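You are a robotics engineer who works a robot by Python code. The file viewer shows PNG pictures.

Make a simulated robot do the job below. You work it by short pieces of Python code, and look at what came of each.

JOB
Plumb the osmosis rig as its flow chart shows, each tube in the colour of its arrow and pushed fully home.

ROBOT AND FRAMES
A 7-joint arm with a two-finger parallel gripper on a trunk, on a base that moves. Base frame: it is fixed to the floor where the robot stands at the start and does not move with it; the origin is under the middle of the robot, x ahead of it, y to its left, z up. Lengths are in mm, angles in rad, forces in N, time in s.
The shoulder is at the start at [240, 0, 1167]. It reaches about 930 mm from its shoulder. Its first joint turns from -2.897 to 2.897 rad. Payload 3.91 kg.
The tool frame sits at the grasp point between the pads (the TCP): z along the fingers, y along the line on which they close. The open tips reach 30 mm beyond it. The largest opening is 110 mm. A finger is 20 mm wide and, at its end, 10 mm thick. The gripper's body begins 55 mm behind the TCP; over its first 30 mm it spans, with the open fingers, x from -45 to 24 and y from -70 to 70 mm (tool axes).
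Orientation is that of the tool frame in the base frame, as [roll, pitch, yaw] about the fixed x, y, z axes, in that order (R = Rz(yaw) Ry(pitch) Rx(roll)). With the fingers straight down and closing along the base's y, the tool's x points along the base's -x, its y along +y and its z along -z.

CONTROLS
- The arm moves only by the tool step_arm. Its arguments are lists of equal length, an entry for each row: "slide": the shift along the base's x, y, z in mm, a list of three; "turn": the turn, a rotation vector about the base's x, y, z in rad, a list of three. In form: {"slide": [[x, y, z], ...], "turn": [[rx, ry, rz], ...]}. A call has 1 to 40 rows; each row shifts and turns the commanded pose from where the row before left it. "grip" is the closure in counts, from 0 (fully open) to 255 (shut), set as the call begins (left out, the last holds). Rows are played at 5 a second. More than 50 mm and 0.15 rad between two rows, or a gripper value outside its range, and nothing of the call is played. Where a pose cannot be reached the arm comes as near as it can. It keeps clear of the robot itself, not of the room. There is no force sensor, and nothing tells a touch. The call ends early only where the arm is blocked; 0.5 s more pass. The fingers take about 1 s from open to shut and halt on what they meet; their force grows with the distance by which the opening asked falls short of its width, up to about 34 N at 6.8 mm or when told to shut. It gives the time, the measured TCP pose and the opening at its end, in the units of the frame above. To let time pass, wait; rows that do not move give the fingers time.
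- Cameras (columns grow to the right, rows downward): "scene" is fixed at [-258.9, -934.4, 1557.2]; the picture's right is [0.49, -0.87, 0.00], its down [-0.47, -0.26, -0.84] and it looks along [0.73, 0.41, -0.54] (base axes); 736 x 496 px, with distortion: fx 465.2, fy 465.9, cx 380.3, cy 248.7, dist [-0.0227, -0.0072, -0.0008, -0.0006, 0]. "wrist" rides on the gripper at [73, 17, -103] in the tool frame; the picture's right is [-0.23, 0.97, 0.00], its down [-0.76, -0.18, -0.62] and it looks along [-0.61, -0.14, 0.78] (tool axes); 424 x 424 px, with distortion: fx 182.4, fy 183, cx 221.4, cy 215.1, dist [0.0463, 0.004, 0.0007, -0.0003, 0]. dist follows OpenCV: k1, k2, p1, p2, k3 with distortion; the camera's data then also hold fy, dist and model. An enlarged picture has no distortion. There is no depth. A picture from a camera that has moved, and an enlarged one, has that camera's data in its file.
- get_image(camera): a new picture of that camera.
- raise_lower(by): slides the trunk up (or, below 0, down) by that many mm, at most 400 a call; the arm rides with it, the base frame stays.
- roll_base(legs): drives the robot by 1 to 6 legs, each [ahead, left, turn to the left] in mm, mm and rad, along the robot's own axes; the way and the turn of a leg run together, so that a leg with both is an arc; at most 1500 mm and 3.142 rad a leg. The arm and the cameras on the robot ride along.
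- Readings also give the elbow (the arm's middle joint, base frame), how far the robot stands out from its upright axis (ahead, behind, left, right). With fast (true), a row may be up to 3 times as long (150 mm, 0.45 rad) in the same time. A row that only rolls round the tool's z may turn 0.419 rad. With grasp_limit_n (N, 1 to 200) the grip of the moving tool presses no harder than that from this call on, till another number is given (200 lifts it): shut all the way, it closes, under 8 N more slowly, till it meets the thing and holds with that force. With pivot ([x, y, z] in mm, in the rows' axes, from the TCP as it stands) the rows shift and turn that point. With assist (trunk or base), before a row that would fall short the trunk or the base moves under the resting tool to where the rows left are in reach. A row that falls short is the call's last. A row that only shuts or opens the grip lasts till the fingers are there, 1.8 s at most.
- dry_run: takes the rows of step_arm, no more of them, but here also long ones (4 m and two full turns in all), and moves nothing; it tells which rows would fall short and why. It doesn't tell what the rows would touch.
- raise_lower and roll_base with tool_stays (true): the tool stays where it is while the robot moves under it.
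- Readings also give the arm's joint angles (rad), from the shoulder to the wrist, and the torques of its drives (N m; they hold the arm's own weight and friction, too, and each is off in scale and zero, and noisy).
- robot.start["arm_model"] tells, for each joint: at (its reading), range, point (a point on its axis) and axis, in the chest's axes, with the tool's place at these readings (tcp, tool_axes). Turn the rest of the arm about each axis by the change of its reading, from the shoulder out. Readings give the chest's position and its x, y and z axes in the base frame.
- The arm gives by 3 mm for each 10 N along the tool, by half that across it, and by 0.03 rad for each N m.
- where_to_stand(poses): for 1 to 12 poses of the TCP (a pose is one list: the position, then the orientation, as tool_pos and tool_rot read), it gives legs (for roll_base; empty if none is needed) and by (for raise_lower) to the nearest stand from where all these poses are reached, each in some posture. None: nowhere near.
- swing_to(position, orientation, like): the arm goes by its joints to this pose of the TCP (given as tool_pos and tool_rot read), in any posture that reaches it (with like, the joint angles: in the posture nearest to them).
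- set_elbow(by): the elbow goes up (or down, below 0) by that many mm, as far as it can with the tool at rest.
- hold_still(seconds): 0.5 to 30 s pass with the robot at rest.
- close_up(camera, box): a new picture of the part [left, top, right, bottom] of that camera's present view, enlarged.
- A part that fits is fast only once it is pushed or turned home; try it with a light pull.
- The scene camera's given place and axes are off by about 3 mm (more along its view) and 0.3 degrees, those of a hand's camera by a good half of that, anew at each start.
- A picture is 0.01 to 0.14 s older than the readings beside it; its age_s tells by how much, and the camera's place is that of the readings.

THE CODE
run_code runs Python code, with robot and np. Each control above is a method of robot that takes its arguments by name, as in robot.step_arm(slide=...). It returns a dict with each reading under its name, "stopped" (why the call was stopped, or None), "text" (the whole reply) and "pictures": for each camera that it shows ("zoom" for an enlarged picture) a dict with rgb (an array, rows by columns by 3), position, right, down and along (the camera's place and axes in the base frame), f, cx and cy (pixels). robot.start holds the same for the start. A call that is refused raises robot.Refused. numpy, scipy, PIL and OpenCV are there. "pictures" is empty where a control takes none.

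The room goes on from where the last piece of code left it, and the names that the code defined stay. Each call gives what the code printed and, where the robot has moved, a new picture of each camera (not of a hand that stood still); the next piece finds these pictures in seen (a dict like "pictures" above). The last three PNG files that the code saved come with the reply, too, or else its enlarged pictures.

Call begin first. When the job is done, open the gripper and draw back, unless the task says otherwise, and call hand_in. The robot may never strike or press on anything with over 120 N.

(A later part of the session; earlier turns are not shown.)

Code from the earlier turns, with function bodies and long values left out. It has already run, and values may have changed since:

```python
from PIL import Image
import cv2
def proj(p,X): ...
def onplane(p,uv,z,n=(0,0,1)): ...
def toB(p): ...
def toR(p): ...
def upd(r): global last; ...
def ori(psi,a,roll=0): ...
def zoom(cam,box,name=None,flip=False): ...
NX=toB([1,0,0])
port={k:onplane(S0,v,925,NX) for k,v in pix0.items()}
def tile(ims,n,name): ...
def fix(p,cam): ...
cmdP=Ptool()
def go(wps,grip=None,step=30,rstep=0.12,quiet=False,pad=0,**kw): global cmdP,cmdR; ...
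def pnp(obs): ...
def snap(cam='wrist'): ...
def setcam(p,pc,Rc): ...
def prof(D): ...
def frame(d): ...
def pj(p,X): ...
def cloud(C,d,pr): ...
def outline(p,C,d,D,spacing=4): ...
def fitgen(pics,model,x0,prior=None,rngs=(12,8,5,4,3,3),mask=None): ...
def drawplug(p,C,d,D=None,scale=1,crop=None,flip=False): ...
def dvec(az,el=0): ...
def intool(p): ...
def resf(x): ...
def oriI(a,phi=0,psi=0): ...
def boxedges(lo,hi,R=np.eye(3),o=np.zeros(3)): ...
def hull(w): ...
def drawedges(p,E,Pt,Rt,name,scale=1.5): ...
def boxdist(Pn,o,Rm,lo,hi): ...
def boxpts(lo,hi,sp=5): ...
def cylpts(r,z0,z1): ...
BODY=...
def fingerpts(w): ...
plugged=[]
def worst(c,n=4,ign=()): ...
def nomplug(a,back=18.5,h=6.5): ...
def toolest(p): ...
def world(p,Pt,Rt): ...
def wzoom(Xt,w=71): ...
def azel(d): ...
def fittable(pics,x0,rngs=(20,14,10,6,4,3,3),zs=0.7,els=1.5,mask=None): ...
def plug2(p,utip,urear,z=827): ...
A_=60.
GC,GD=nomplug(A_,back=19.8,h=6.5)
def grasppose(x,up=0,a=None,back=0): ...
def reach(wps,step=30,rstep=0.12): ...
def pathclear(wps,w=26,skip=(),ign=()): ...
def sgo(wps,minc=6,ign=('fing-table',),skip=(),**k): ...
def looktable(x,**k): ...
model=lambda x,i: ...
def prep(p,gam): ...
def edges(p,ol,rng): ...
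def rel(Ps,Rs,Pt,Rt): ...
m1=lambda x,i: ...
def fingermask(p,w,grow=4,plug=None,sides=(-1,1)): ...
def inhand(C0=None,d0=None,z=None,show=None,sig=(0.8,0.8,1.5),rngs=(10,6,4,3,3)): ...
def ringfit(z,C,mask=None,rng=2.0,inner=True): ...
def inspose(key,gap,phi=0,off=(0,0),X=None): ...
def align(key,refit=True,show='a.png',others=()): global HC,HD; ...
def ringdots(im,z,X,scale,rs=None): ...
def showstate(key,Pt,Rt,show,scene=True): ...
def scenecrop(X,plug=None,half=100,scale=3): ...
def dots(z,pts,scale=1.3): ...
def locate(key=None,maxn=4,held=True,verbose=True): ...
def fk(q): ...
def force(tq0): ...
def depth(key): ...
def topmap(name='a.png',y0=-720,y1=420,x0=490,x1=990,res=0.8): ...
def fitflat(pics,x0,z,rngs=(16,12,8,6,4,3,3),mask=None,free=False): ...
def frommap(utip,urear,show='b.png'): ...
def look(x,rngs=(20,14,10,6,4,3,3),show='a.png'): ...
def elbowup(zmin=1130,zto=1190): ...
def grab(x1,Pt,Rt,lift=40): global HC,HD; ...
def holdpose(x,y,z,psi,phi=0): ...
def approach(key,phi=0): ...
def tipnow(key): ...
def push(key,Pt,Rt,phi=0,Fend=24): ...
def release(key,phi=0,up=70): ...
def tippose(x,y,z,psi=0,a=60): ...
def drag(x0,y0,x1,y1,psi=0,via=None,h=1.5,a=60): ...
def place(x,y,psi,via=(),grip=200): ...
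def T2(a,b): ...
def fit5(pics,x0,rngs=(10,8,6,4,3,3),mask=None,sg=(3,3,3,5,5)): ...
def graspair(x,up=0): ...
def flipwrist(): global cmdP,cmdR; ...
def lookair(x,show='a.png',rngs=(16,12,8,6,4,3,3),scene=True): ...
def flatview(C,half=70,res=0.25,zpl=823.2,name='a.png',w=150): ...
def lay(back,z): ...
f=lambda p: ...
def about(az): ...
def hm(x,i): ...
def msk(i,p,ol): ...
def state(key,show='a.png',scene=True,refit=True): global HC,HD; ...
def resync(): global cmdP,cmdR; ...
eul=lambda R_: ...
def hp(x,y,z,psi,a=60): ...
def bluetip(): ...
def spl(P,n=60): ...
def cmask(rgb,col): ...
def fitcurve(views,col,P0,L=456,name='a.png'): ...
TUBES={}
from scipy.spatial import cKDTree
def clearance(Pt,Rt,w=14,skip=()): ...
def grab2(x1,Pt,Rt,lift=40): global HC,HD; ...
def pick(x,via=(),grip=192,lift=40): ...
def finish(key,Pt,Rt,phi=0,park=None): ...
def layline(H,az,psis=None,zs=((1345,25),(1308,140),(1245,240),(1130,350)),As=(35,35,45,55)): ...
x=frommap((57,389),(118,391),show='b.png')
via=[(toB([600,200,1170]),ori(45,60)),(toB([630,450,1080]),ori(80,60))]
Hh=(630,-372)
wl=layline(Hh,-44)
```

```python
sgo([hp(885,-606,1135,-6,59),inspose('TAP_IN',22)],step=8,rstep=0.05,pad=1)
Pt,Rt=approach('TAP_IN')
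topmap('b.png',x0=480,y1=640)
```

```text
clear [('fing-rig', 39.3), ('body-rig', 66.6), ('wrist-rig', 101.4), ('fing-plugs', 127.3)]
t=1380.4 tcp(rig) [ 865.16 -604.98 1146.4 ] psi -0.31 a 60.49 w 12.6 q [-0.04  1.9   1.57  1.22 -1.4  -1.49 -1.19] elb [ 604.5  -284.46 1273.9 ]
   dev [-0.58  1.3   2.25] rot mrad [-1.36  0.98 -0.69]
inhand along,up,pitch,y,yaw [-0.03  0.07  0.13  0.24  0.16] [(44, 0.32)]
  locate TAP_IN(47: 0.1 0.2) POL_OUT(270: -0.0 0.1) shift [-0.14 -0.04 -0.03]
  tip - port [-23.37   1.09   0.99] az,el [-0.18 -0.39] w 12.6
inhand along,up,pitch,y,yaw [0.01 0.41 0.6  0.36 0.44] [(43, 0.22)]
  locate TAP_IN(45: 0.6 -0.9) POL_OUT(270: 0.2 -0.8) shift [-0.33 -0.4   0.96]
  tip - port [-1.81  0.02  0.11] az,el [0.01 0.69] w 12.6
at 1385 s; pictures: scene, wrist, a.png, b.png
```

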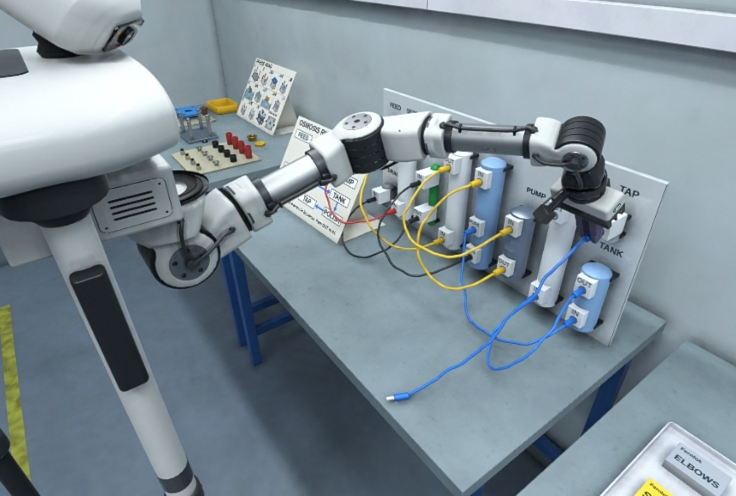

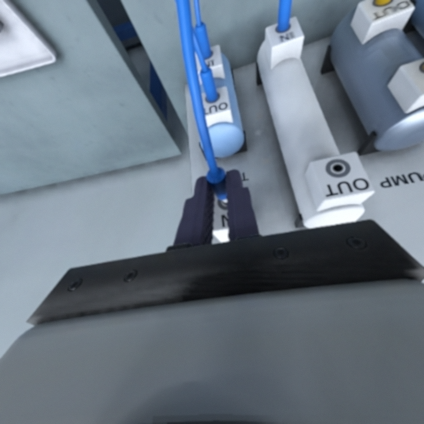

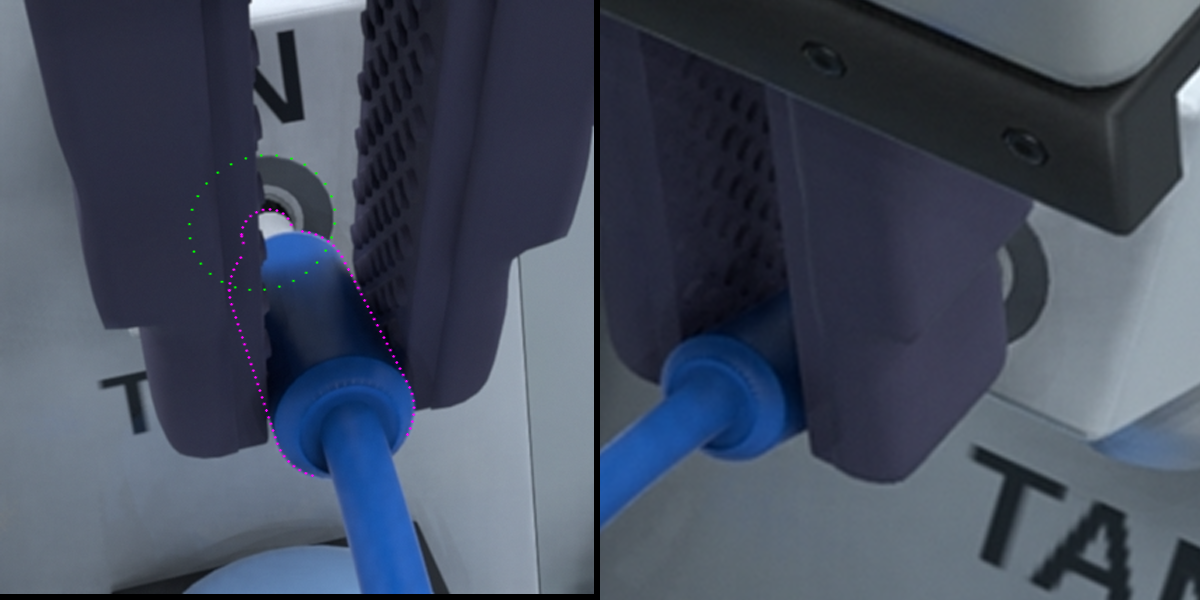

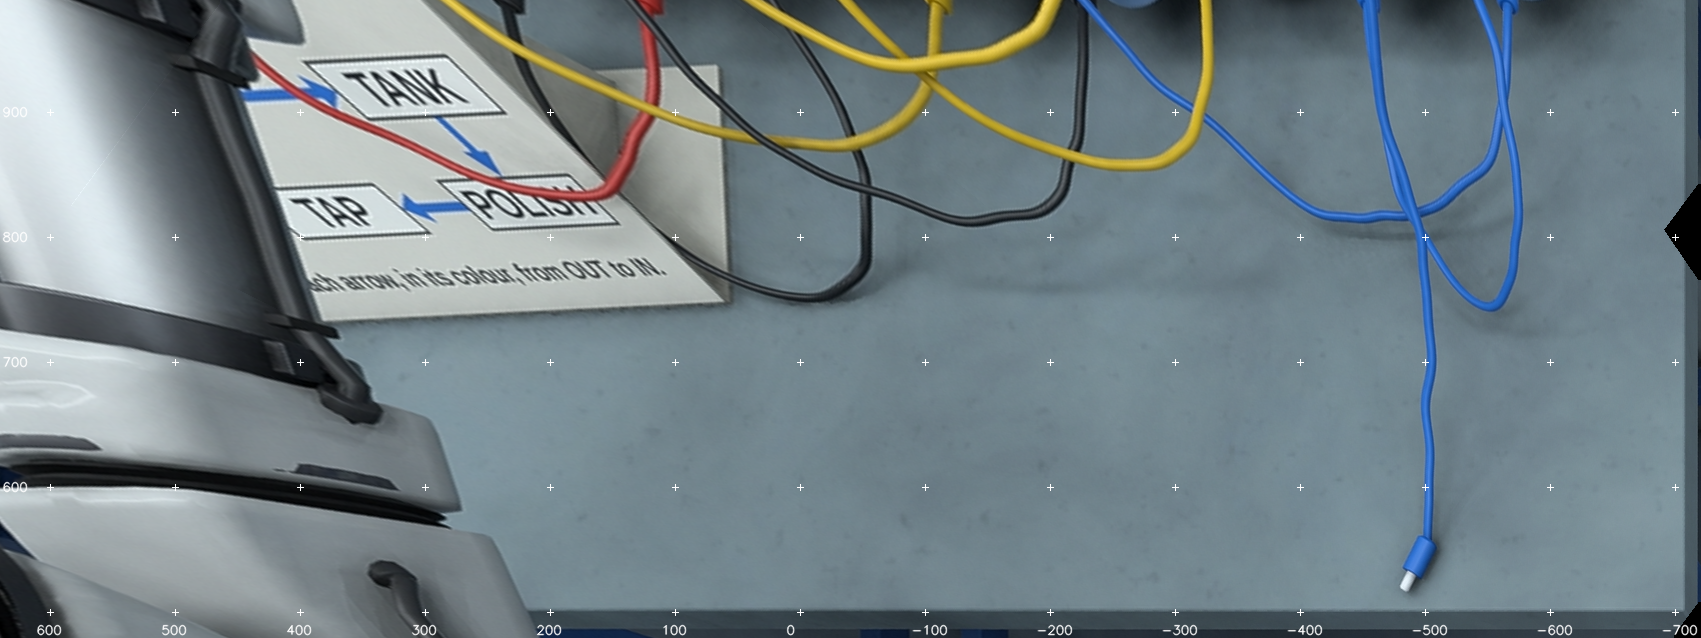

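```python
finish('TAP_IN',Pt,Rt)
```

```text
in [ 4.68  0.37 -0.1 ] F [ 1.22 -0.73  0.35]
 in [ 8.4  -0.02  0.14] F [ 3.94 -1.54  0.38] w 12.6
 in [10.65  0.19  0.03] F [10.67 -4.69  0.96] w 12.6
 in [14.2   0.3  -0.13] F [ 9.87 -3.27  1.53] w 12.6
 in [15.46  0.2  -0.08] F [11.19 -3.59  2.48] w 12.6
 in [15.19  0.03 -0.02] F [15.71 -4.43  2.57] w 12.6
 in [15.5   0.19 -0.21] F [21.12 -5.94  4.21] w 12.6
 in [15.53  0.19 -0.21] F [24.96 -6.41  2.84] w 12.6
 pull [14.77 -0.21  0.33] F [-3.61  1.13 -1.32]
 pull [15.19  0.07  0.13] F [-7.1   1.54 -0.64]
 rest F [ 0.12 -1.57  0.5 ]
home True
clear [('body-rig', 29.5), ('wrist-rig', 68.8), ('fing-plugs', 125.3), ('fing-bB', 130.3)]
t=1398.2 tcp(rig) [ 857.8  -606.14 1214.  ] psi -0.39 a 60.55 w 26.3 q [-0.    1.96  1.49  1.12 -1.42 -1.59 -1.11] elb [ 593.16 -298.18 1298.8 ]
   dev [-2.18  1.38  0.74] rot mrad [-0.81 -3.3  -5.1 ]
clear [('fing-rig', 59.6), ('fing-plugs', 60.1), ('body-rig', 110.8), ('body-plugs', 144.4)]
at 1401 s; pictures: scene, wrist, a.png, b.png
```

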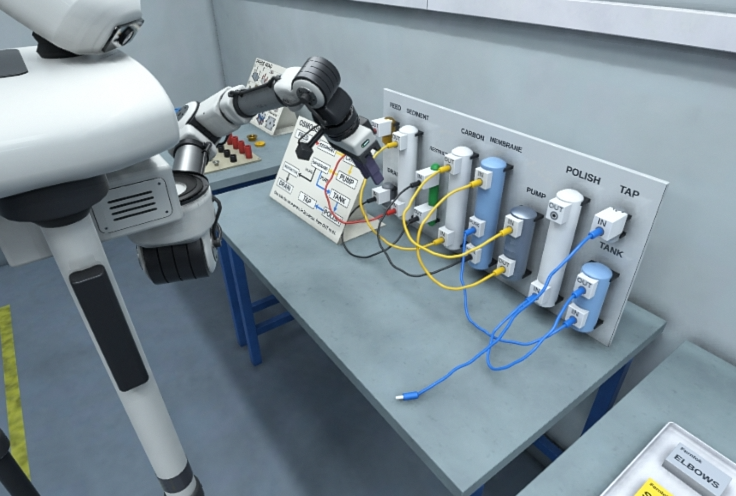

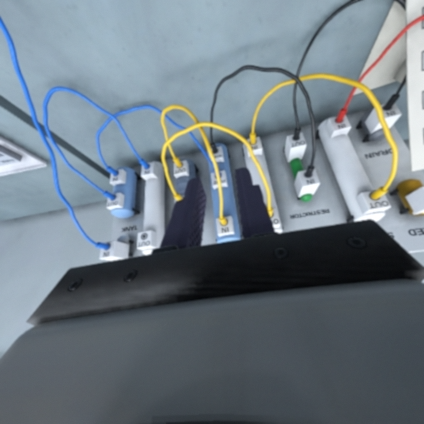

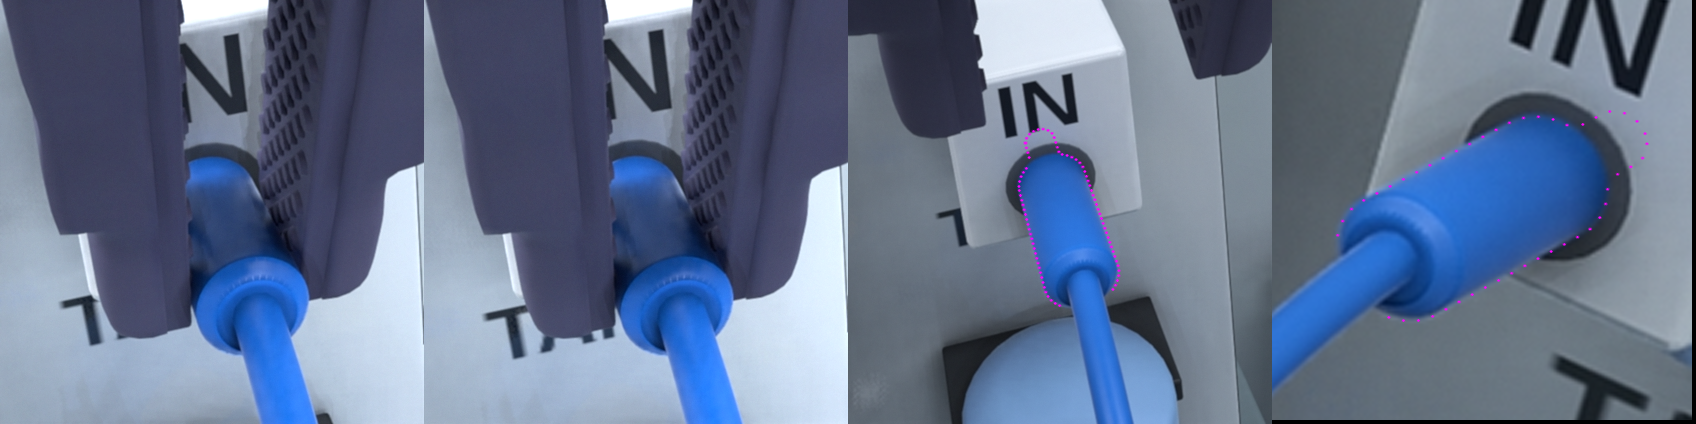

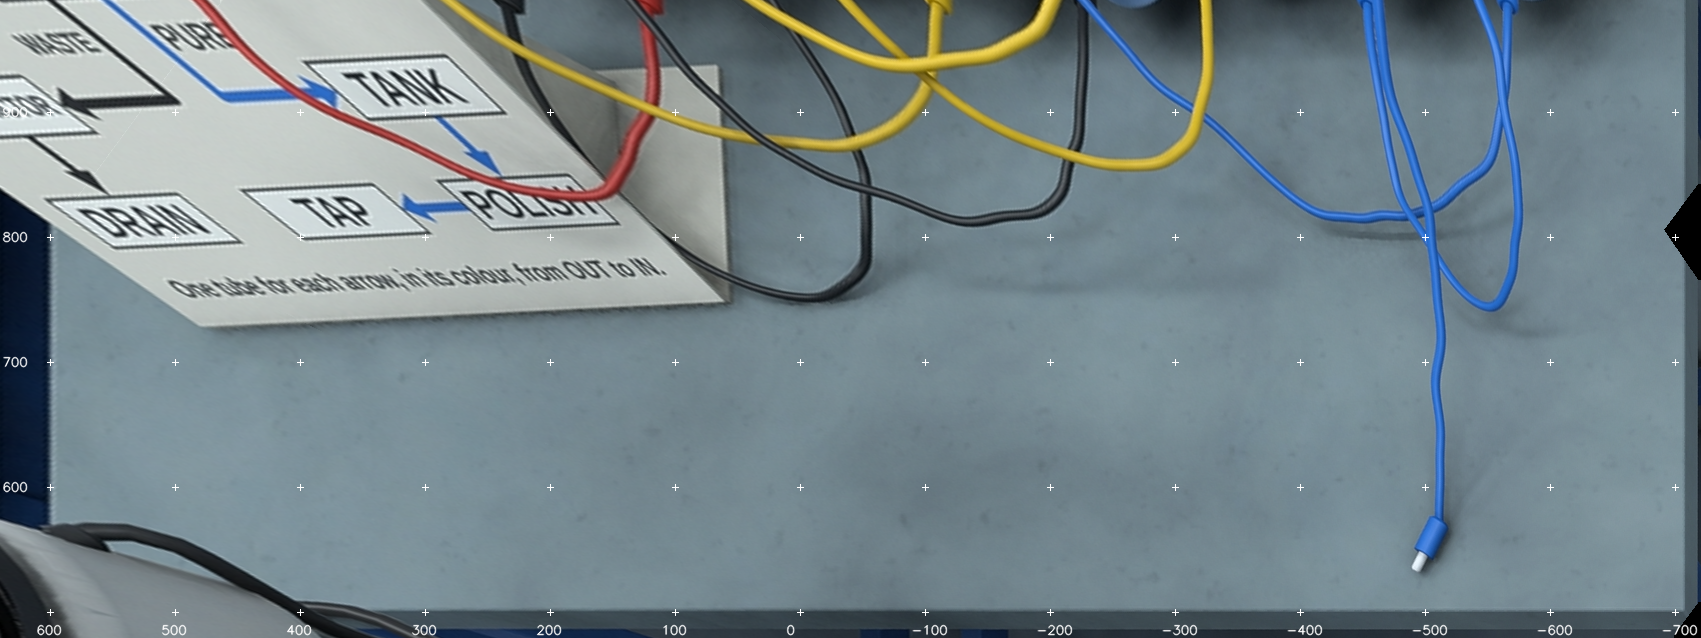

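```python
x=frommap((1417,571),(1440,519),show='b.png')
sgo([(toB([560,-430,1170]),ori(0,60))],step=35,pad=1)
sgo([(toB([580,-430,1150]),ori(0,85))],step=35,pad=1)
vs=[fix(zoom('scene',[380,215,640,415]),'scene'),fix(snap('wrist'),'wrist')]
rear=x[:3]-30*toR(dvec(x[3]))
TUBES['bC']=fitcurve(vs,'b',[(899,-607,1120),(800,-600,1060),(720,-575,950),(650,-545,865),rear],name='c.png')
print(np.round(TUBES['bC'][::4]).astype(int).tolist())
for a in (None,70,75): print(a,[(k,round(v)) for k,v in clearance(*grasppose(x,0,a),27).items() if k.endswith('bC') or k.endswith('bB')])
print(toR(BODY['cam']@ori(0,60).T).min(0),toR(BODY['cam']@ori(0,60).T).max(0))
```

```text
scene plug [ 546.67 -500.01  827.    154.64    0.  ] [(76, 0.75)] init [ 546.04 -501.02  827.    156.14    0.  ]
clear [('fing-yC', 164.9), ('fing-yB', 167.7), ('fing-plugs', 233.9), ('fing-kB', 245.4)]
t=1403.1 tcp(rig) [ 557.65 -427.16 1171.  ] psi -0.11 a 59.92 w 26.3 q [-0.72  1.99  1.01  2.43 -1.75 -1.7  -1.8 ] elb [ 521.41  -73.24 1326.8 ]
   dev [-2.35  2.84  1.  ] rot mrad [-2.24 -1.4  -1.89]
clear [('fing-yC', 208.5), ('fing-yB', 211.6), ('body-yC', 242.7), ('body-yB', 254.8)]
t=1404.3 tcp(rig) [ 577.44 -430.7  1151.3 ] psi -0.06 a 85.06 w 26.3 q [-0.67  1.85  1.13  2.19 -1.98 -1.75 -1.61] elb [ 547.95  -74.47 1276.1 ]
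   dev [-2.56 -0.7   1.3 ] rot mrad [-5.57  1.27 -1.08]
[[899, -607, 1120], [710, -581, 956], [685, -562, 916], [748, -548, 942], [821, -542, 981], [834, -545, 982], [785, -550, 957], [719, -553, 954], [675, -553, 974], [680, -564, 974], [715, -579, 945], [709, -577, 919], [666, -560, 898], [613, -538, 877], [576, -519, 852]]
None [('body-bB', 116), ('body-bC', 7), ('cam-bB', 39), ('cam-bC', -2), ('wrist-bB', 95), ('wrist-bC', 1), ('fing-bB', 132), ('fing-bC', 5)]
70 [('body-bB', 132), ('body-bC', 20), ('cam-bB', 67), ('cam-bC', 0), ('wrist-bB', 120), ('wrist-bC', 9), ('fing-bB', 146), ('fing-bC', 6)]
75 [('body-bB', 139), ('body-bC', 25), ('cam-bB', 81), ('cam-bC', 7), ('wrist-bB', 131), ('wrist-bC', 24), ('fing-bB', 152), ('fing-bC', 7)]
[-148.13   -0.96   34.94] [-91.31  40.42  88.16]
at 1404 s; pictures: scene, wrist, b.png, c.png
```

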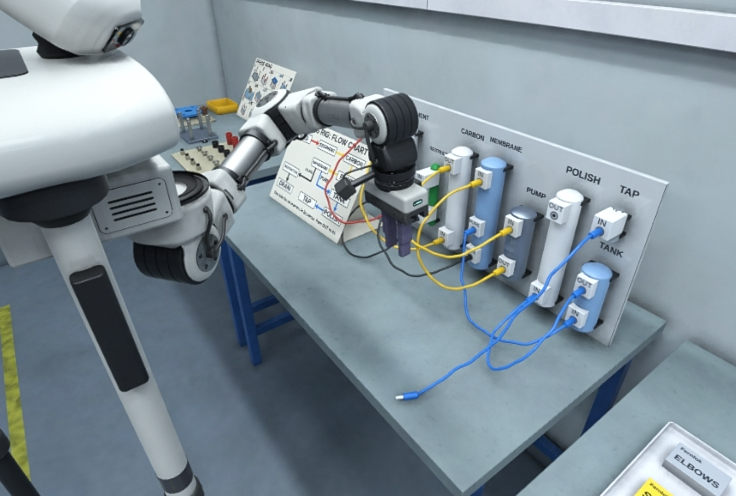

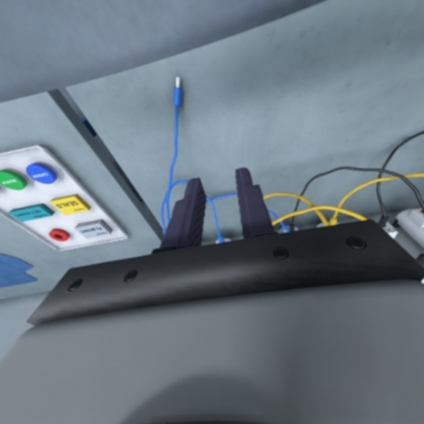

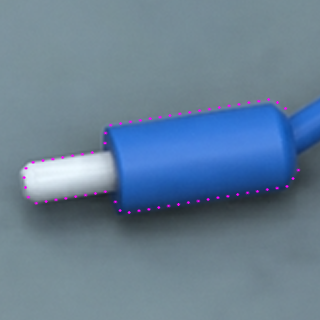

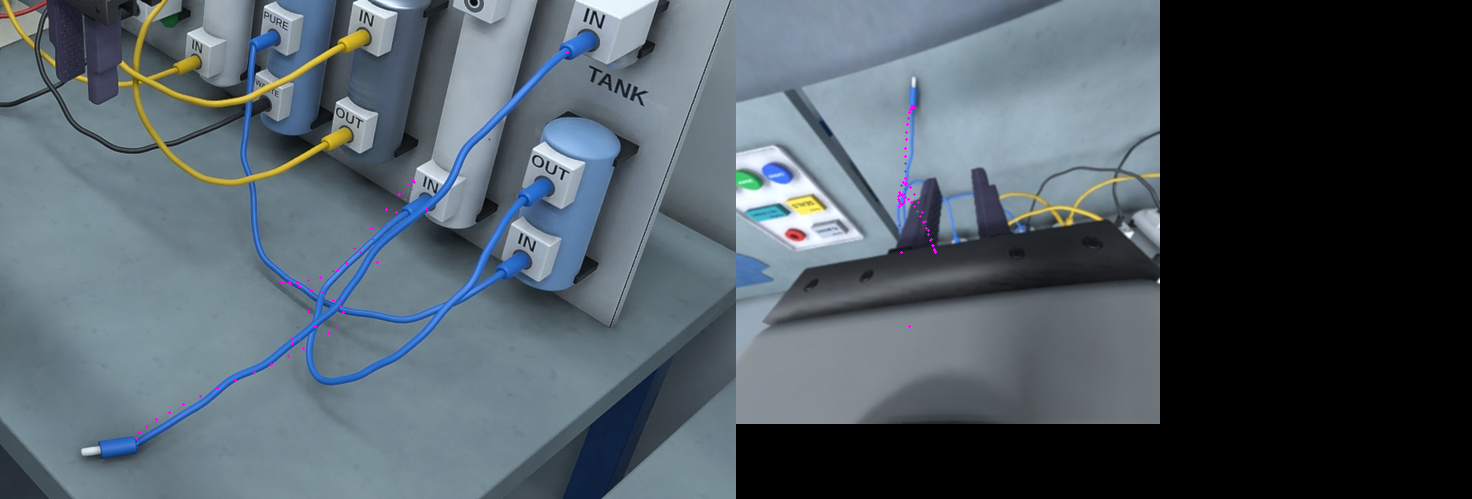

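```python
sp=[(140,440),(205,402),(235,378),(265,365),(320,320),(345,297),(370,255),(420,208),(450,185),(465,148),(510,105),(565,55)]
mW=cmask(vs[1]['rgb'],'b'); wp=spl([(177,106),(176.5,125),(176,150),(171,175),(166,195),(163,215),(164,232)],200); tr=cKDTree(wp)
out=[]
for u in sp:
    zs=np.arange(822,1125,1.0); Xs=np.array([onplane(vs[0],u,z) for z in zs]); d=tr.query(proj(vs[1],Xs))[0]
    XR=toR(Xs); dl=np.abs((XR[:,1]+513)-(XR[:,0]-574)*(-94/325))
    i=d.argmin(); j=dl.argmin(); print(u,'stereo',np.round(XR[i]),round(d[i],1),'plane',np.round(XR[j])); out.append(XR[i] if d[i]<1 and dl[i]<30 else XR[j])
TUBES['bC']=spl(out)
for a in (None,70,75): print(a,[(k,round(v)) for k,v in clearance(*grasppose(x,0,a),27).items() if k.endswith('bC')])
```

```text
(140, 440) stereo [ 575. -515.  832.] 0.2 plane [ 576. -514.  830.]
(205, 402) stereo [ 626. -533.  858.] 0.2 plane [ 630. -529.  852.]
(235, 378) stereo [ 648. -541.  878.] 0.2 plane [ 654. -537.  870.]
(265, 365) stereo [ 667. -554.  891.] 0.2 plane [ 680. -544.  874.]
(320, 320) stereo [ 699. -574.  936.] 0.2 plane [ 725. -557.  908.]
(345, 297) stereo [ 715. -581.  957.] 0.2 plane [ 744. -562.  926.]
(370, 255) stereo [ 733. -584.  991.] 0.4 plane [ 760. -567.  965.]
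(420, 208) stereo [ 779. -588. 1017.] 18.6 plane [ 797. -578. 1001.]
(450, 185) stereo [ 807. -592. 1028.] 31.2 plane [ 821. -584. 1017.]
(465, 148) stereo [ 829. -585. 1049.] 46.0 plane [ 826. -586. 1051.]
(510, 105) stereo [ 884. -582. 1065.] 66.6 plane [ 859. -595. 1082.]
(565, 55) stereo [ 964. -576. 1079.] 89.3 plane [ 898. -607. 1118.]
None [('body-bC', 26), ('cam-bC', 0), ('wrist-bC', 21), ('fing-bC', 10)]
70 [('body-bC', 40), ('cam-bC', 6), ('wrist-bC', 49), ('fing-bC', 11)]
75 [('body-bC', 46), ('cam-bC', 14), ('wrist-bC', 58), ('fing-bC', 11)]
at 1404 s; pictures: none, as the robot has not moved
```

```python
print(A_,GC,GD,nomplug(60,back=20*np.sin(np.radians(60))+2.5,h=6.5))
for a in (70,73,75):
    A_=a; GC,GD=nomplug(a,back=20*np.sin(np.radians(a))+2.5,h=6.5); HC,HD=GC,GD
    print(a,worst(clearance(*grasppose(x,0),27)),worst(clearance(*inspose('POL_OUT',-17))))
    Pq,Rq=inspose('POL_OUT',-17); Xb=toR(BODY['body']@Rq.T+Pq); m=Xb[:,0]>925; print('   body beyond the face: max X',Xb[:,0].max().round(),'lowest z',Xb[m,2].min().round() if m.any() else None)
z=zoom('scene',[520,160,660,260],'a.png'); zf=fix(z,'scene')
for zz in (1142,1150,1160,1170): print(zz,proj(zf,toB([975,-507,zz])).round())
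```

```text
60.0 [-10.4    0.    34.27] [-0.87  0.    0.5 ] (array([-10.42,   0.  ,  34.28]), array([-0.87,  0.  ,  0.5 ]))
70 [('fing-table', 0.5), ('cam-bC', 5.7), ('fing-bC', 10.8), ('body-bC', 39.7)] [('fing-rig', 0.3), ('body-rig', 10.6), ('wrist-rig', 49.2), ('body-plugs', 66.9)]
   body beyond the face: max X 933.0 lowest z 1203.0
73 [('fing-table', 0.5), ('cam-bC', 10.0), ('fing-bC', 11.0), ('body-bC', 43.8)] [('fing-rig', 0.3), ('body-rig', 5.6), ('wrist-rig', 45.2), ('body-plugs', 67.5)]
   body beyond the face: max X 938.0 lowest z 1199.0
75 [('fing-table', 0.5), ('fing-bC', 11.1), ('cam-bC', 14.2), ('body-bC', 46.5)] [('fing-rig', 0.3), ('body-rig', 2.5), ('wrist-rig', 42.8), ('body-plugs', 67.9)]
   body beyond the face: max X 942.0 lowest z 1199.0
1142 [269. 178.]
1150 [274. 161.]
1160 [279. 138.]
1170 [285. 116.]
at 1404 s; pictures: a.png
```

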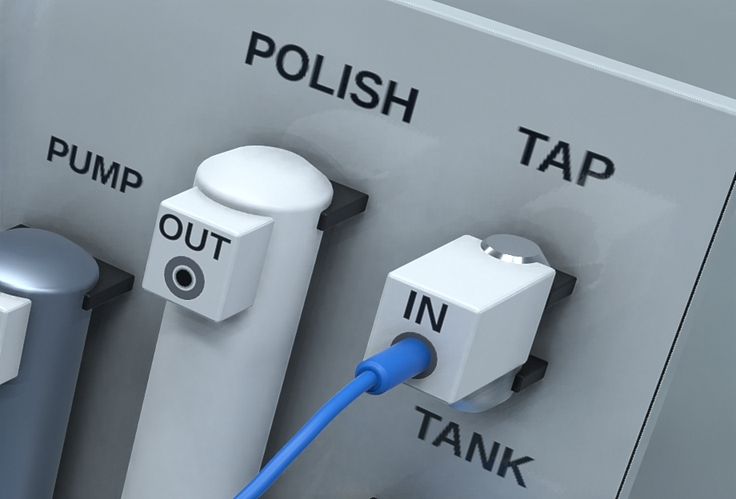

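```python
A_=73.; GC,GD=nomplug(A_,back=20*np.sin(np.radians(A_))+2.5,h=6.5); HC,HD=GC,GD
sgo([(toB([610,-410,1180]),ori(0,60))],step=35,pad=1); elbowup(1250,1290); flipwrist()
via=[(toB([560,-440,1120]),ori(80,70)),(toB([530,-480,1020]),ori(150,73))]
sgo(via+[grasppose(x,25,back=0)],grip=192,pad=1)
elbowup()
x1,Pt,Rt=look(x); print(look.free,look.q)
```

```text
clear [('fing-yC', 193.6), ('fing-yB', 202.9), ('fing-bC', 228.3), ('body-yC', 242.7)]
t=1405.5 tcp(rig) [ 607.9  -409.78 1181.7 ] psi -0.17 a 60.03 w 26.3 q [-0.79  1.93  1.04  2.33 -1.67 -1.71 -1.62] elb [ 516.23  -51.26 1303.4 ]
   dev [-2.1   0.22  1.7 ] rot mrad [-3.98  0.6  -2.89]
[-0.79  1.93  1.04  2.33  1.47  1.71  1.53]
t=1410.6 tcp(rig) [ 609.12 -409.57 1179.7 ] psi 0.15 a 59.92 w 26.3 q [-0.8   1.95  1.05  2.33  1.47  1.68  1.52] elb [ 512.44  -51.84 1308.8 ]
clear [('fing-bC', 18.1), ('cam-bC', 22.9), ('body-bC', 62.4), ('wrist-bC', 74.4)]
t=1416.9 tcp(rig) [ 564.85 -507.44  877.  ] psi 154.46 a 72.87 w 26.3 q [-0.29  1.71  1.9   1.97  1.28  1.33 -1.13] elb [ 612.92 -195.23 1203.2 ]
   dev [-0.64  1.49 -0.11] rot mrad [ 0.47  2.31 -3.26]
plug [ 546.23 -499.81  826.3   153.65    0.  ] [(128, 0.35)] free [ 546.85 -500.23  827.17  153.58   -0.71] [(127, 0.2)]
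[ 546.85 -500.23  827.17  153.58   -0.71] 0.2
at 1417 s; pictures: scene, wrist, a.png
```

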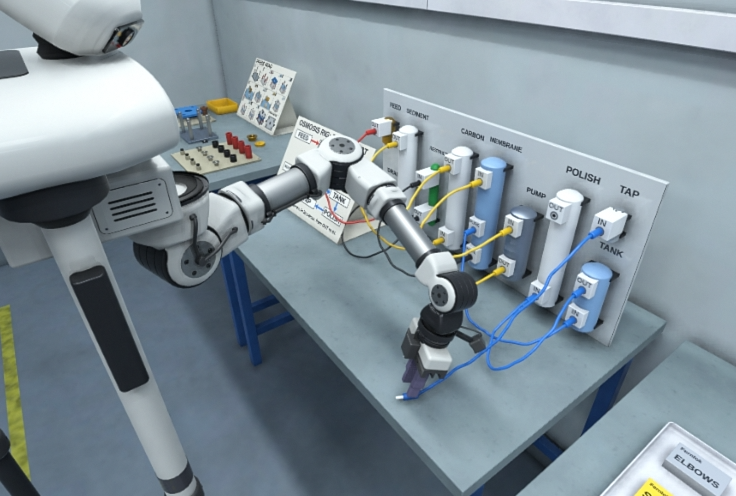

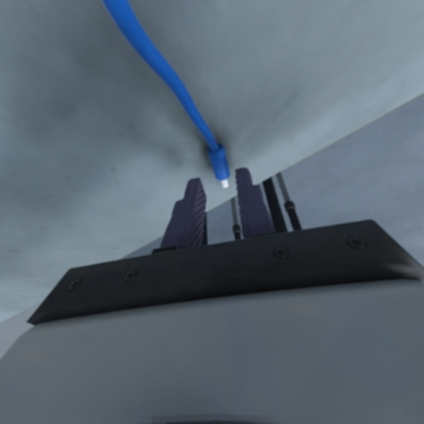

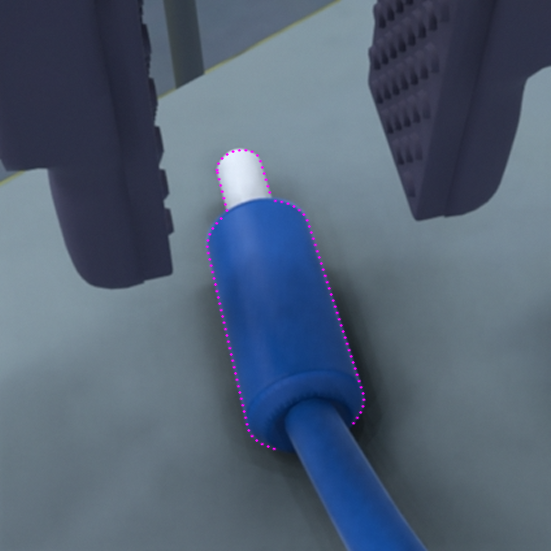

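```python
grab2(look.free,Pt,Rt)
```

```text
plug [ 547.1  -500.51  826.81  153.52   -0.83] [(126, 0.26)]
touch F [0.1  0.75 0.48]
width 12.1
t=1421.1 tcp(rig) [ 564.83 -510.62  891.9 ] psi 153.40 a 74.01 w 12.1 q [-0.29  1.74  1.87  1.99  1.27  1.34 -1.13] elb [ 613.65 -193.93 1209.1 ]
   dev [-0.5  -0.04  0.23] rot mrad [ 2.05 -0.18  0.58]
inhand along,up,pitch,y,yaw [-0.11 -0.14  0.63  0.19  0.15] [(54, 0.18)]
at 1421 s; pictures: scene, wrist, a.png
```

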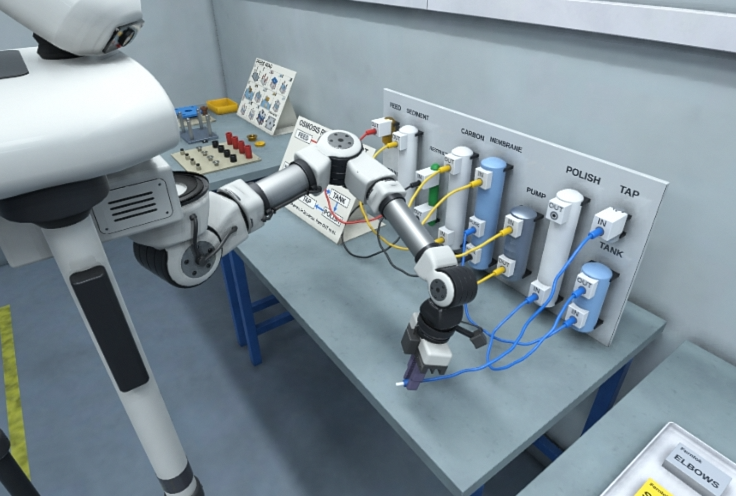

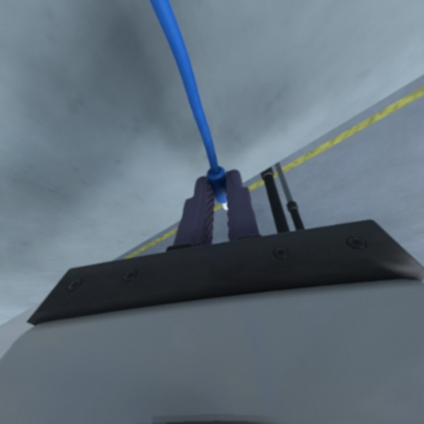

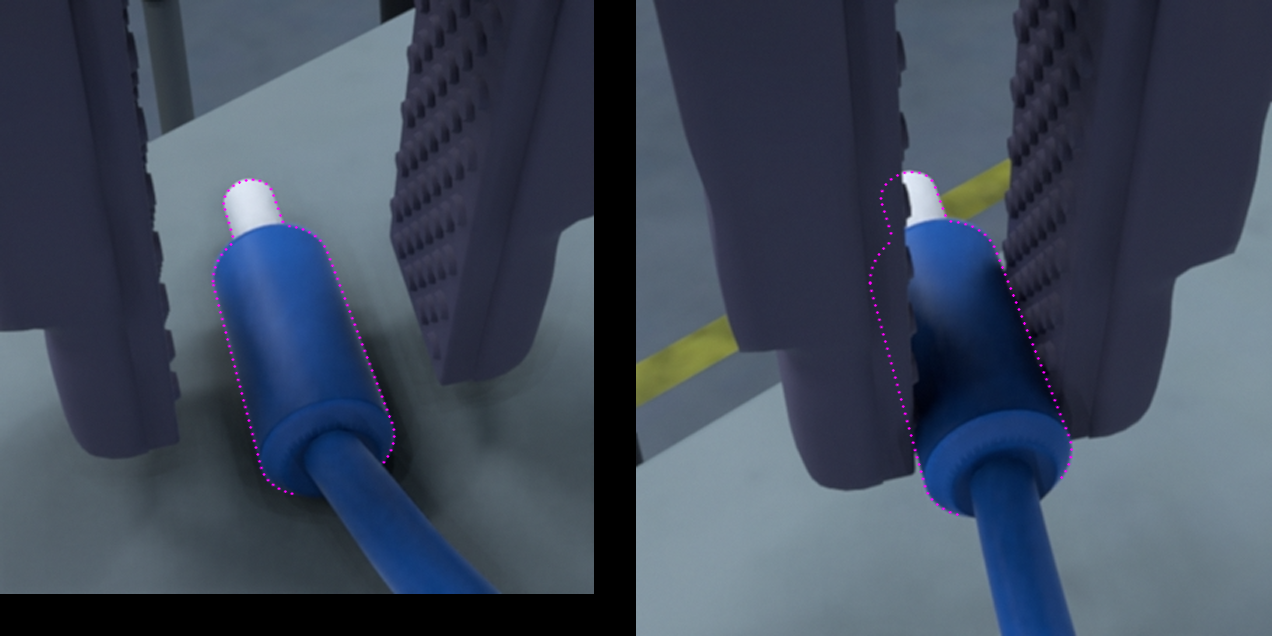

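```python
TUBES.pop('bC',None)
sgo([hp(540,-470,1000,140,73),hp(595,-415,1110,95,73),hp(725,-455,1135,45,73),hp(840,-500,1125,10,73),inspose('POL_OUT',22)],step=14,rstep=0.08,pad=1)
Pt,Rt=approach('POL_OUT')
```

```text
clear [('fing-rig', 39.1), ('body-rig', 42.6), ('wrist-rig', 71.1), ('fing-plugs', 71.3)]
t=1430.8 tcp(rig) [ 872.87 -506.45 1135.  ] psi -0.40 a 73.61 w 12.2 q [-0.23  1.82  1.44  1.23  1.62  1.62  2.14] elb [ 607.31 -217.03 1254.3 ]
   dev [ 1.44 -0.12 -0.25] rot mrad [-1.51 -0.22 -4.45]
inhand along,up,pitch,y,yaw [-0.3   0.15  1.36  0.32  0.7 ] [(49, 0.2)]
  own ring rejected None
  locate  shift [0. 0. 0.]
  tip - port [-20.98   0.07   0.24] az,el [0.32 0.73] w 12.2
inhand along,up,pitch,y,yaw [-0.25 -0.16  0.76  0.23  0.51] [(49, 0.17)]
  locate POL_OUT(78: -0.1 -0.3) shift [0.16 0.1  0.19]
  tip - port [-4.54  1.03  0.71] az,el [ 0.06 -0.52] w 12.2
inhand along,up,pitch,y,yaw [-0.24 -0.18  0.74  0.22  0.46] [(49, 0.15)]
  locate POL_OUT(72: 0.1 1.1) shift [-0.46 -0.03 -0.64]
  tip - port [-3.16  0.43 -0.54] az,el [-0.    0.03] w 12.2
at 1433 s; pictures: scene, wrist, a.png
```

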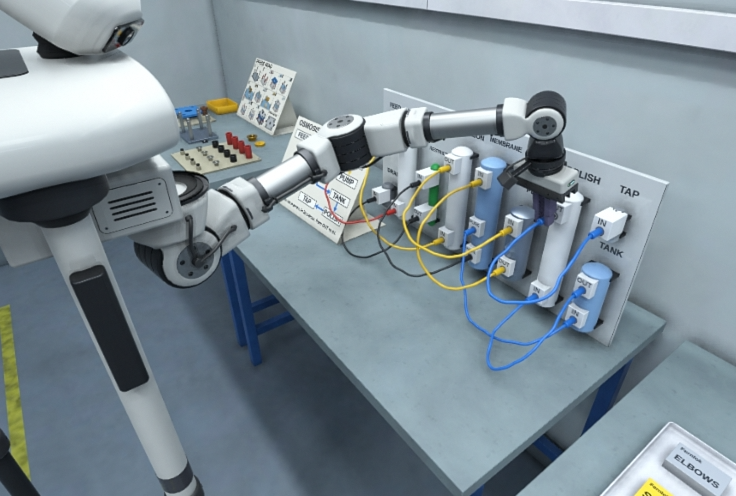

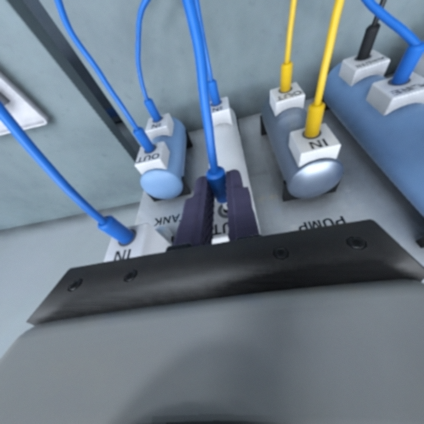

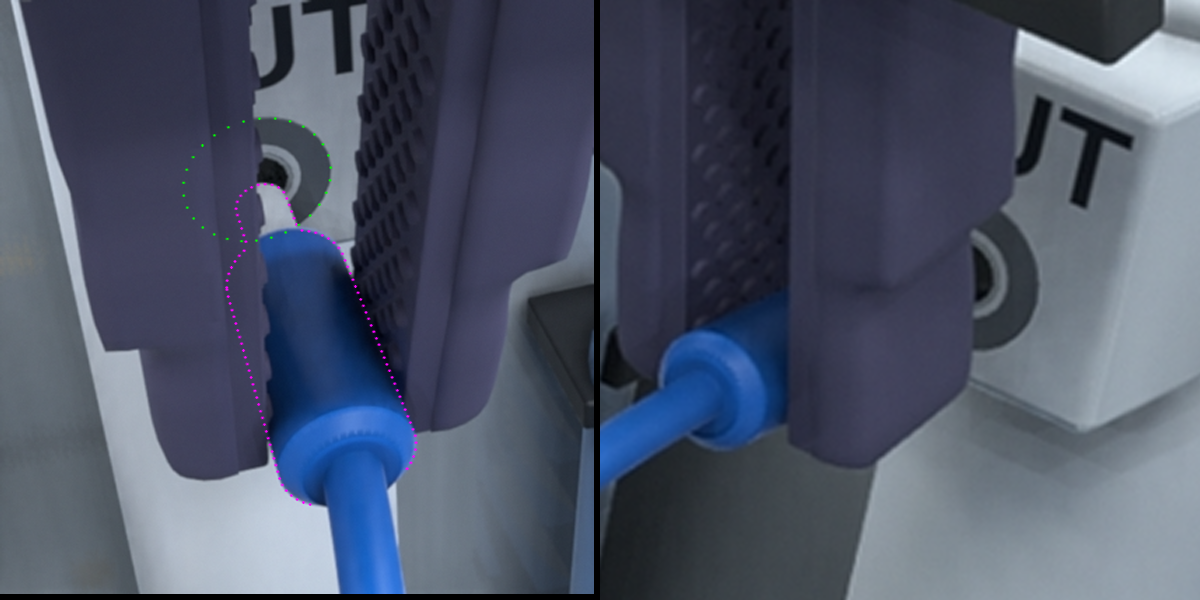

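```python
ok=push('POL_OUT',Pt,Rt); print(ok)
tile(push.ims+[scenecrop(port['POL_OUT']-NX*12,(port['POL_OUT'],NX),half=70)],3,'a.png')
```

```text
in [ 5.34 -0.28 -1.26] F [ 4.03 -0.72  0.49]
 in [ 9.02 -1.01 -0.35] F [ 5.47 -2.34  2.24] w 12.1
 in [10.83  0.59  0.03] F [12.11 -4.17  1.93] w 12.1
 in [15.37 -0.73 -0.78] F [ 9.53 -2.71  3.58] w 12.1
 in [15.5  -0.4   0.02] F [15.46 -4.37  2.57] w 12.1
 in [15.88  0.21 -0.02] F [20.14 -4.57  2.76] w 12.1
 in [15.91 -0.48 -0.08] F [26.03 -5.97  4.65] w 12.1
 pull [15.42  0.42 -0.27] F [-3.16 -0.21 -0.1 ]
 pull [15.32 -0.09  0.12] F [-9.08  1.14  0.95]
 rest F [ 0.21 -0.72  2.59]
True
at 1441 s; pictures: scene, wrist, a.png
```

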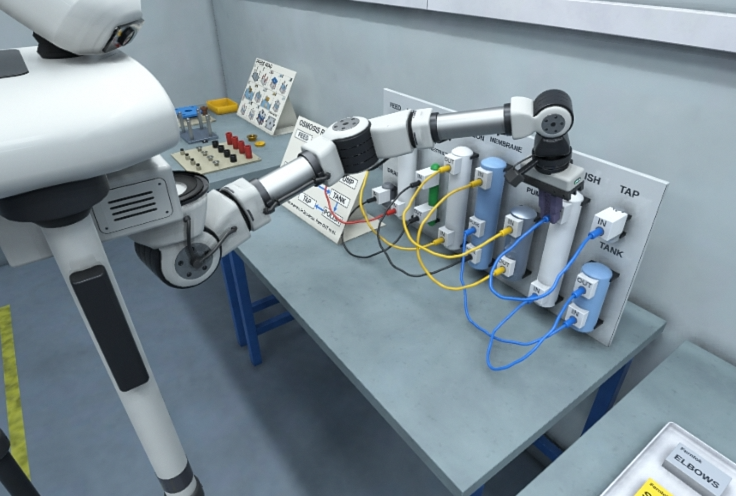

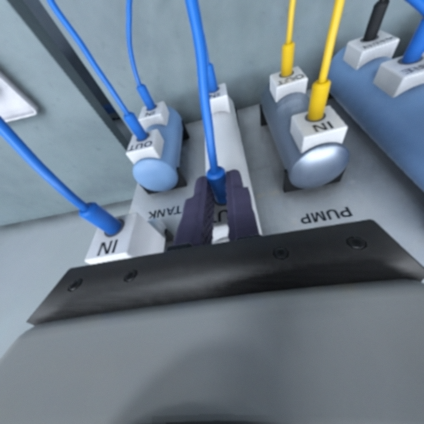

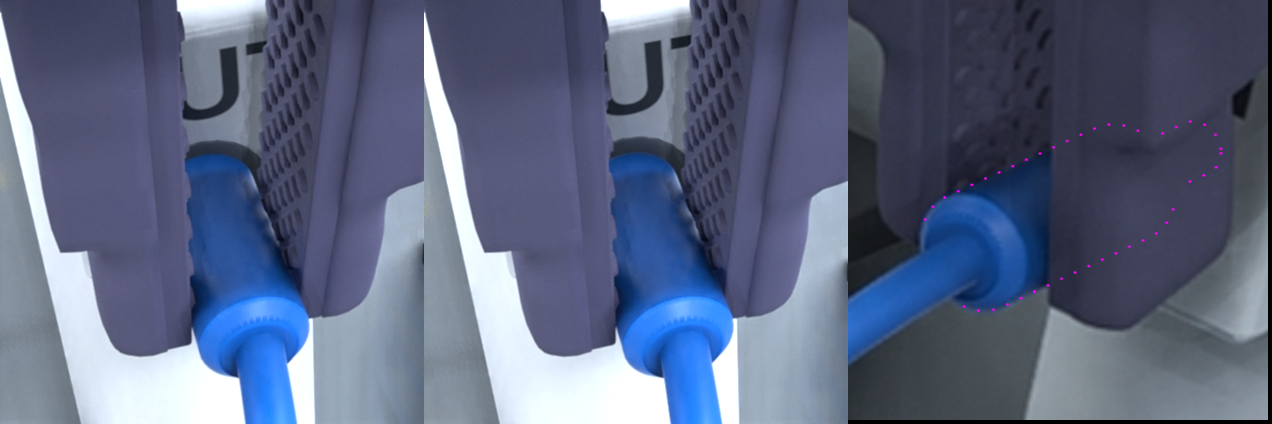

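```python
release('POL_OUT')
p=toR(cmdP); sgo([(toB([780,p[1],1270]),ori(0,60)),(toB([600,-330,1330]),ori(0,55))],step=35,quiet=True,pad=1)
upd(robot.hold_still(seconds=2))
ims=[]
for k in port:
    im=np.ascontiguousarray(cv2.resize(scenecrop(port[k]-NX*12,(port[k],NX),half=70),(280,280),interpolation=cv2.INTER_AREA)); cv2.putText(im,k,(4,272),0,0.6,(255,255,255),2,cv2.LINE_AA); ims.append(im)
print(len(plugged),sorted(set(port)-set(plugged)))
rows=[np.hstack(ims[i:i+6]) for i in range(0,18,6)]; Image.fromarray(np.vstack(rows)).save('b.png')
z=zoom('scene',[260,105,390,255],'c.png')
```

```text
clear [('body-rig', 4.5), ('wrist-rig', 44.4), ('fing-plugs', 62.4), ('body-plugs', 67.4)]
t=1444.6 tcp(rig) [ 864.09 -505.61 1206.2 ] psi -0.48 a 73.79 w 26.2 q [-0.19  1.92  1.4   1.13  1.56  1.71  2.19] elb [ 598.41 -237.54 1289.8 ]
   dev [-0.88  2.02  1.21] rot mrad [ 0.49 -1.61  0.74]
clear [('fing-rig', 58.8), ('fing-plugs', 61.5), ('body-rig', 87.5), ('wrist-rig', 127.5)]
18 []
at 1450 s; pictures: scene, wrist, a.png, b.png, c.png
```

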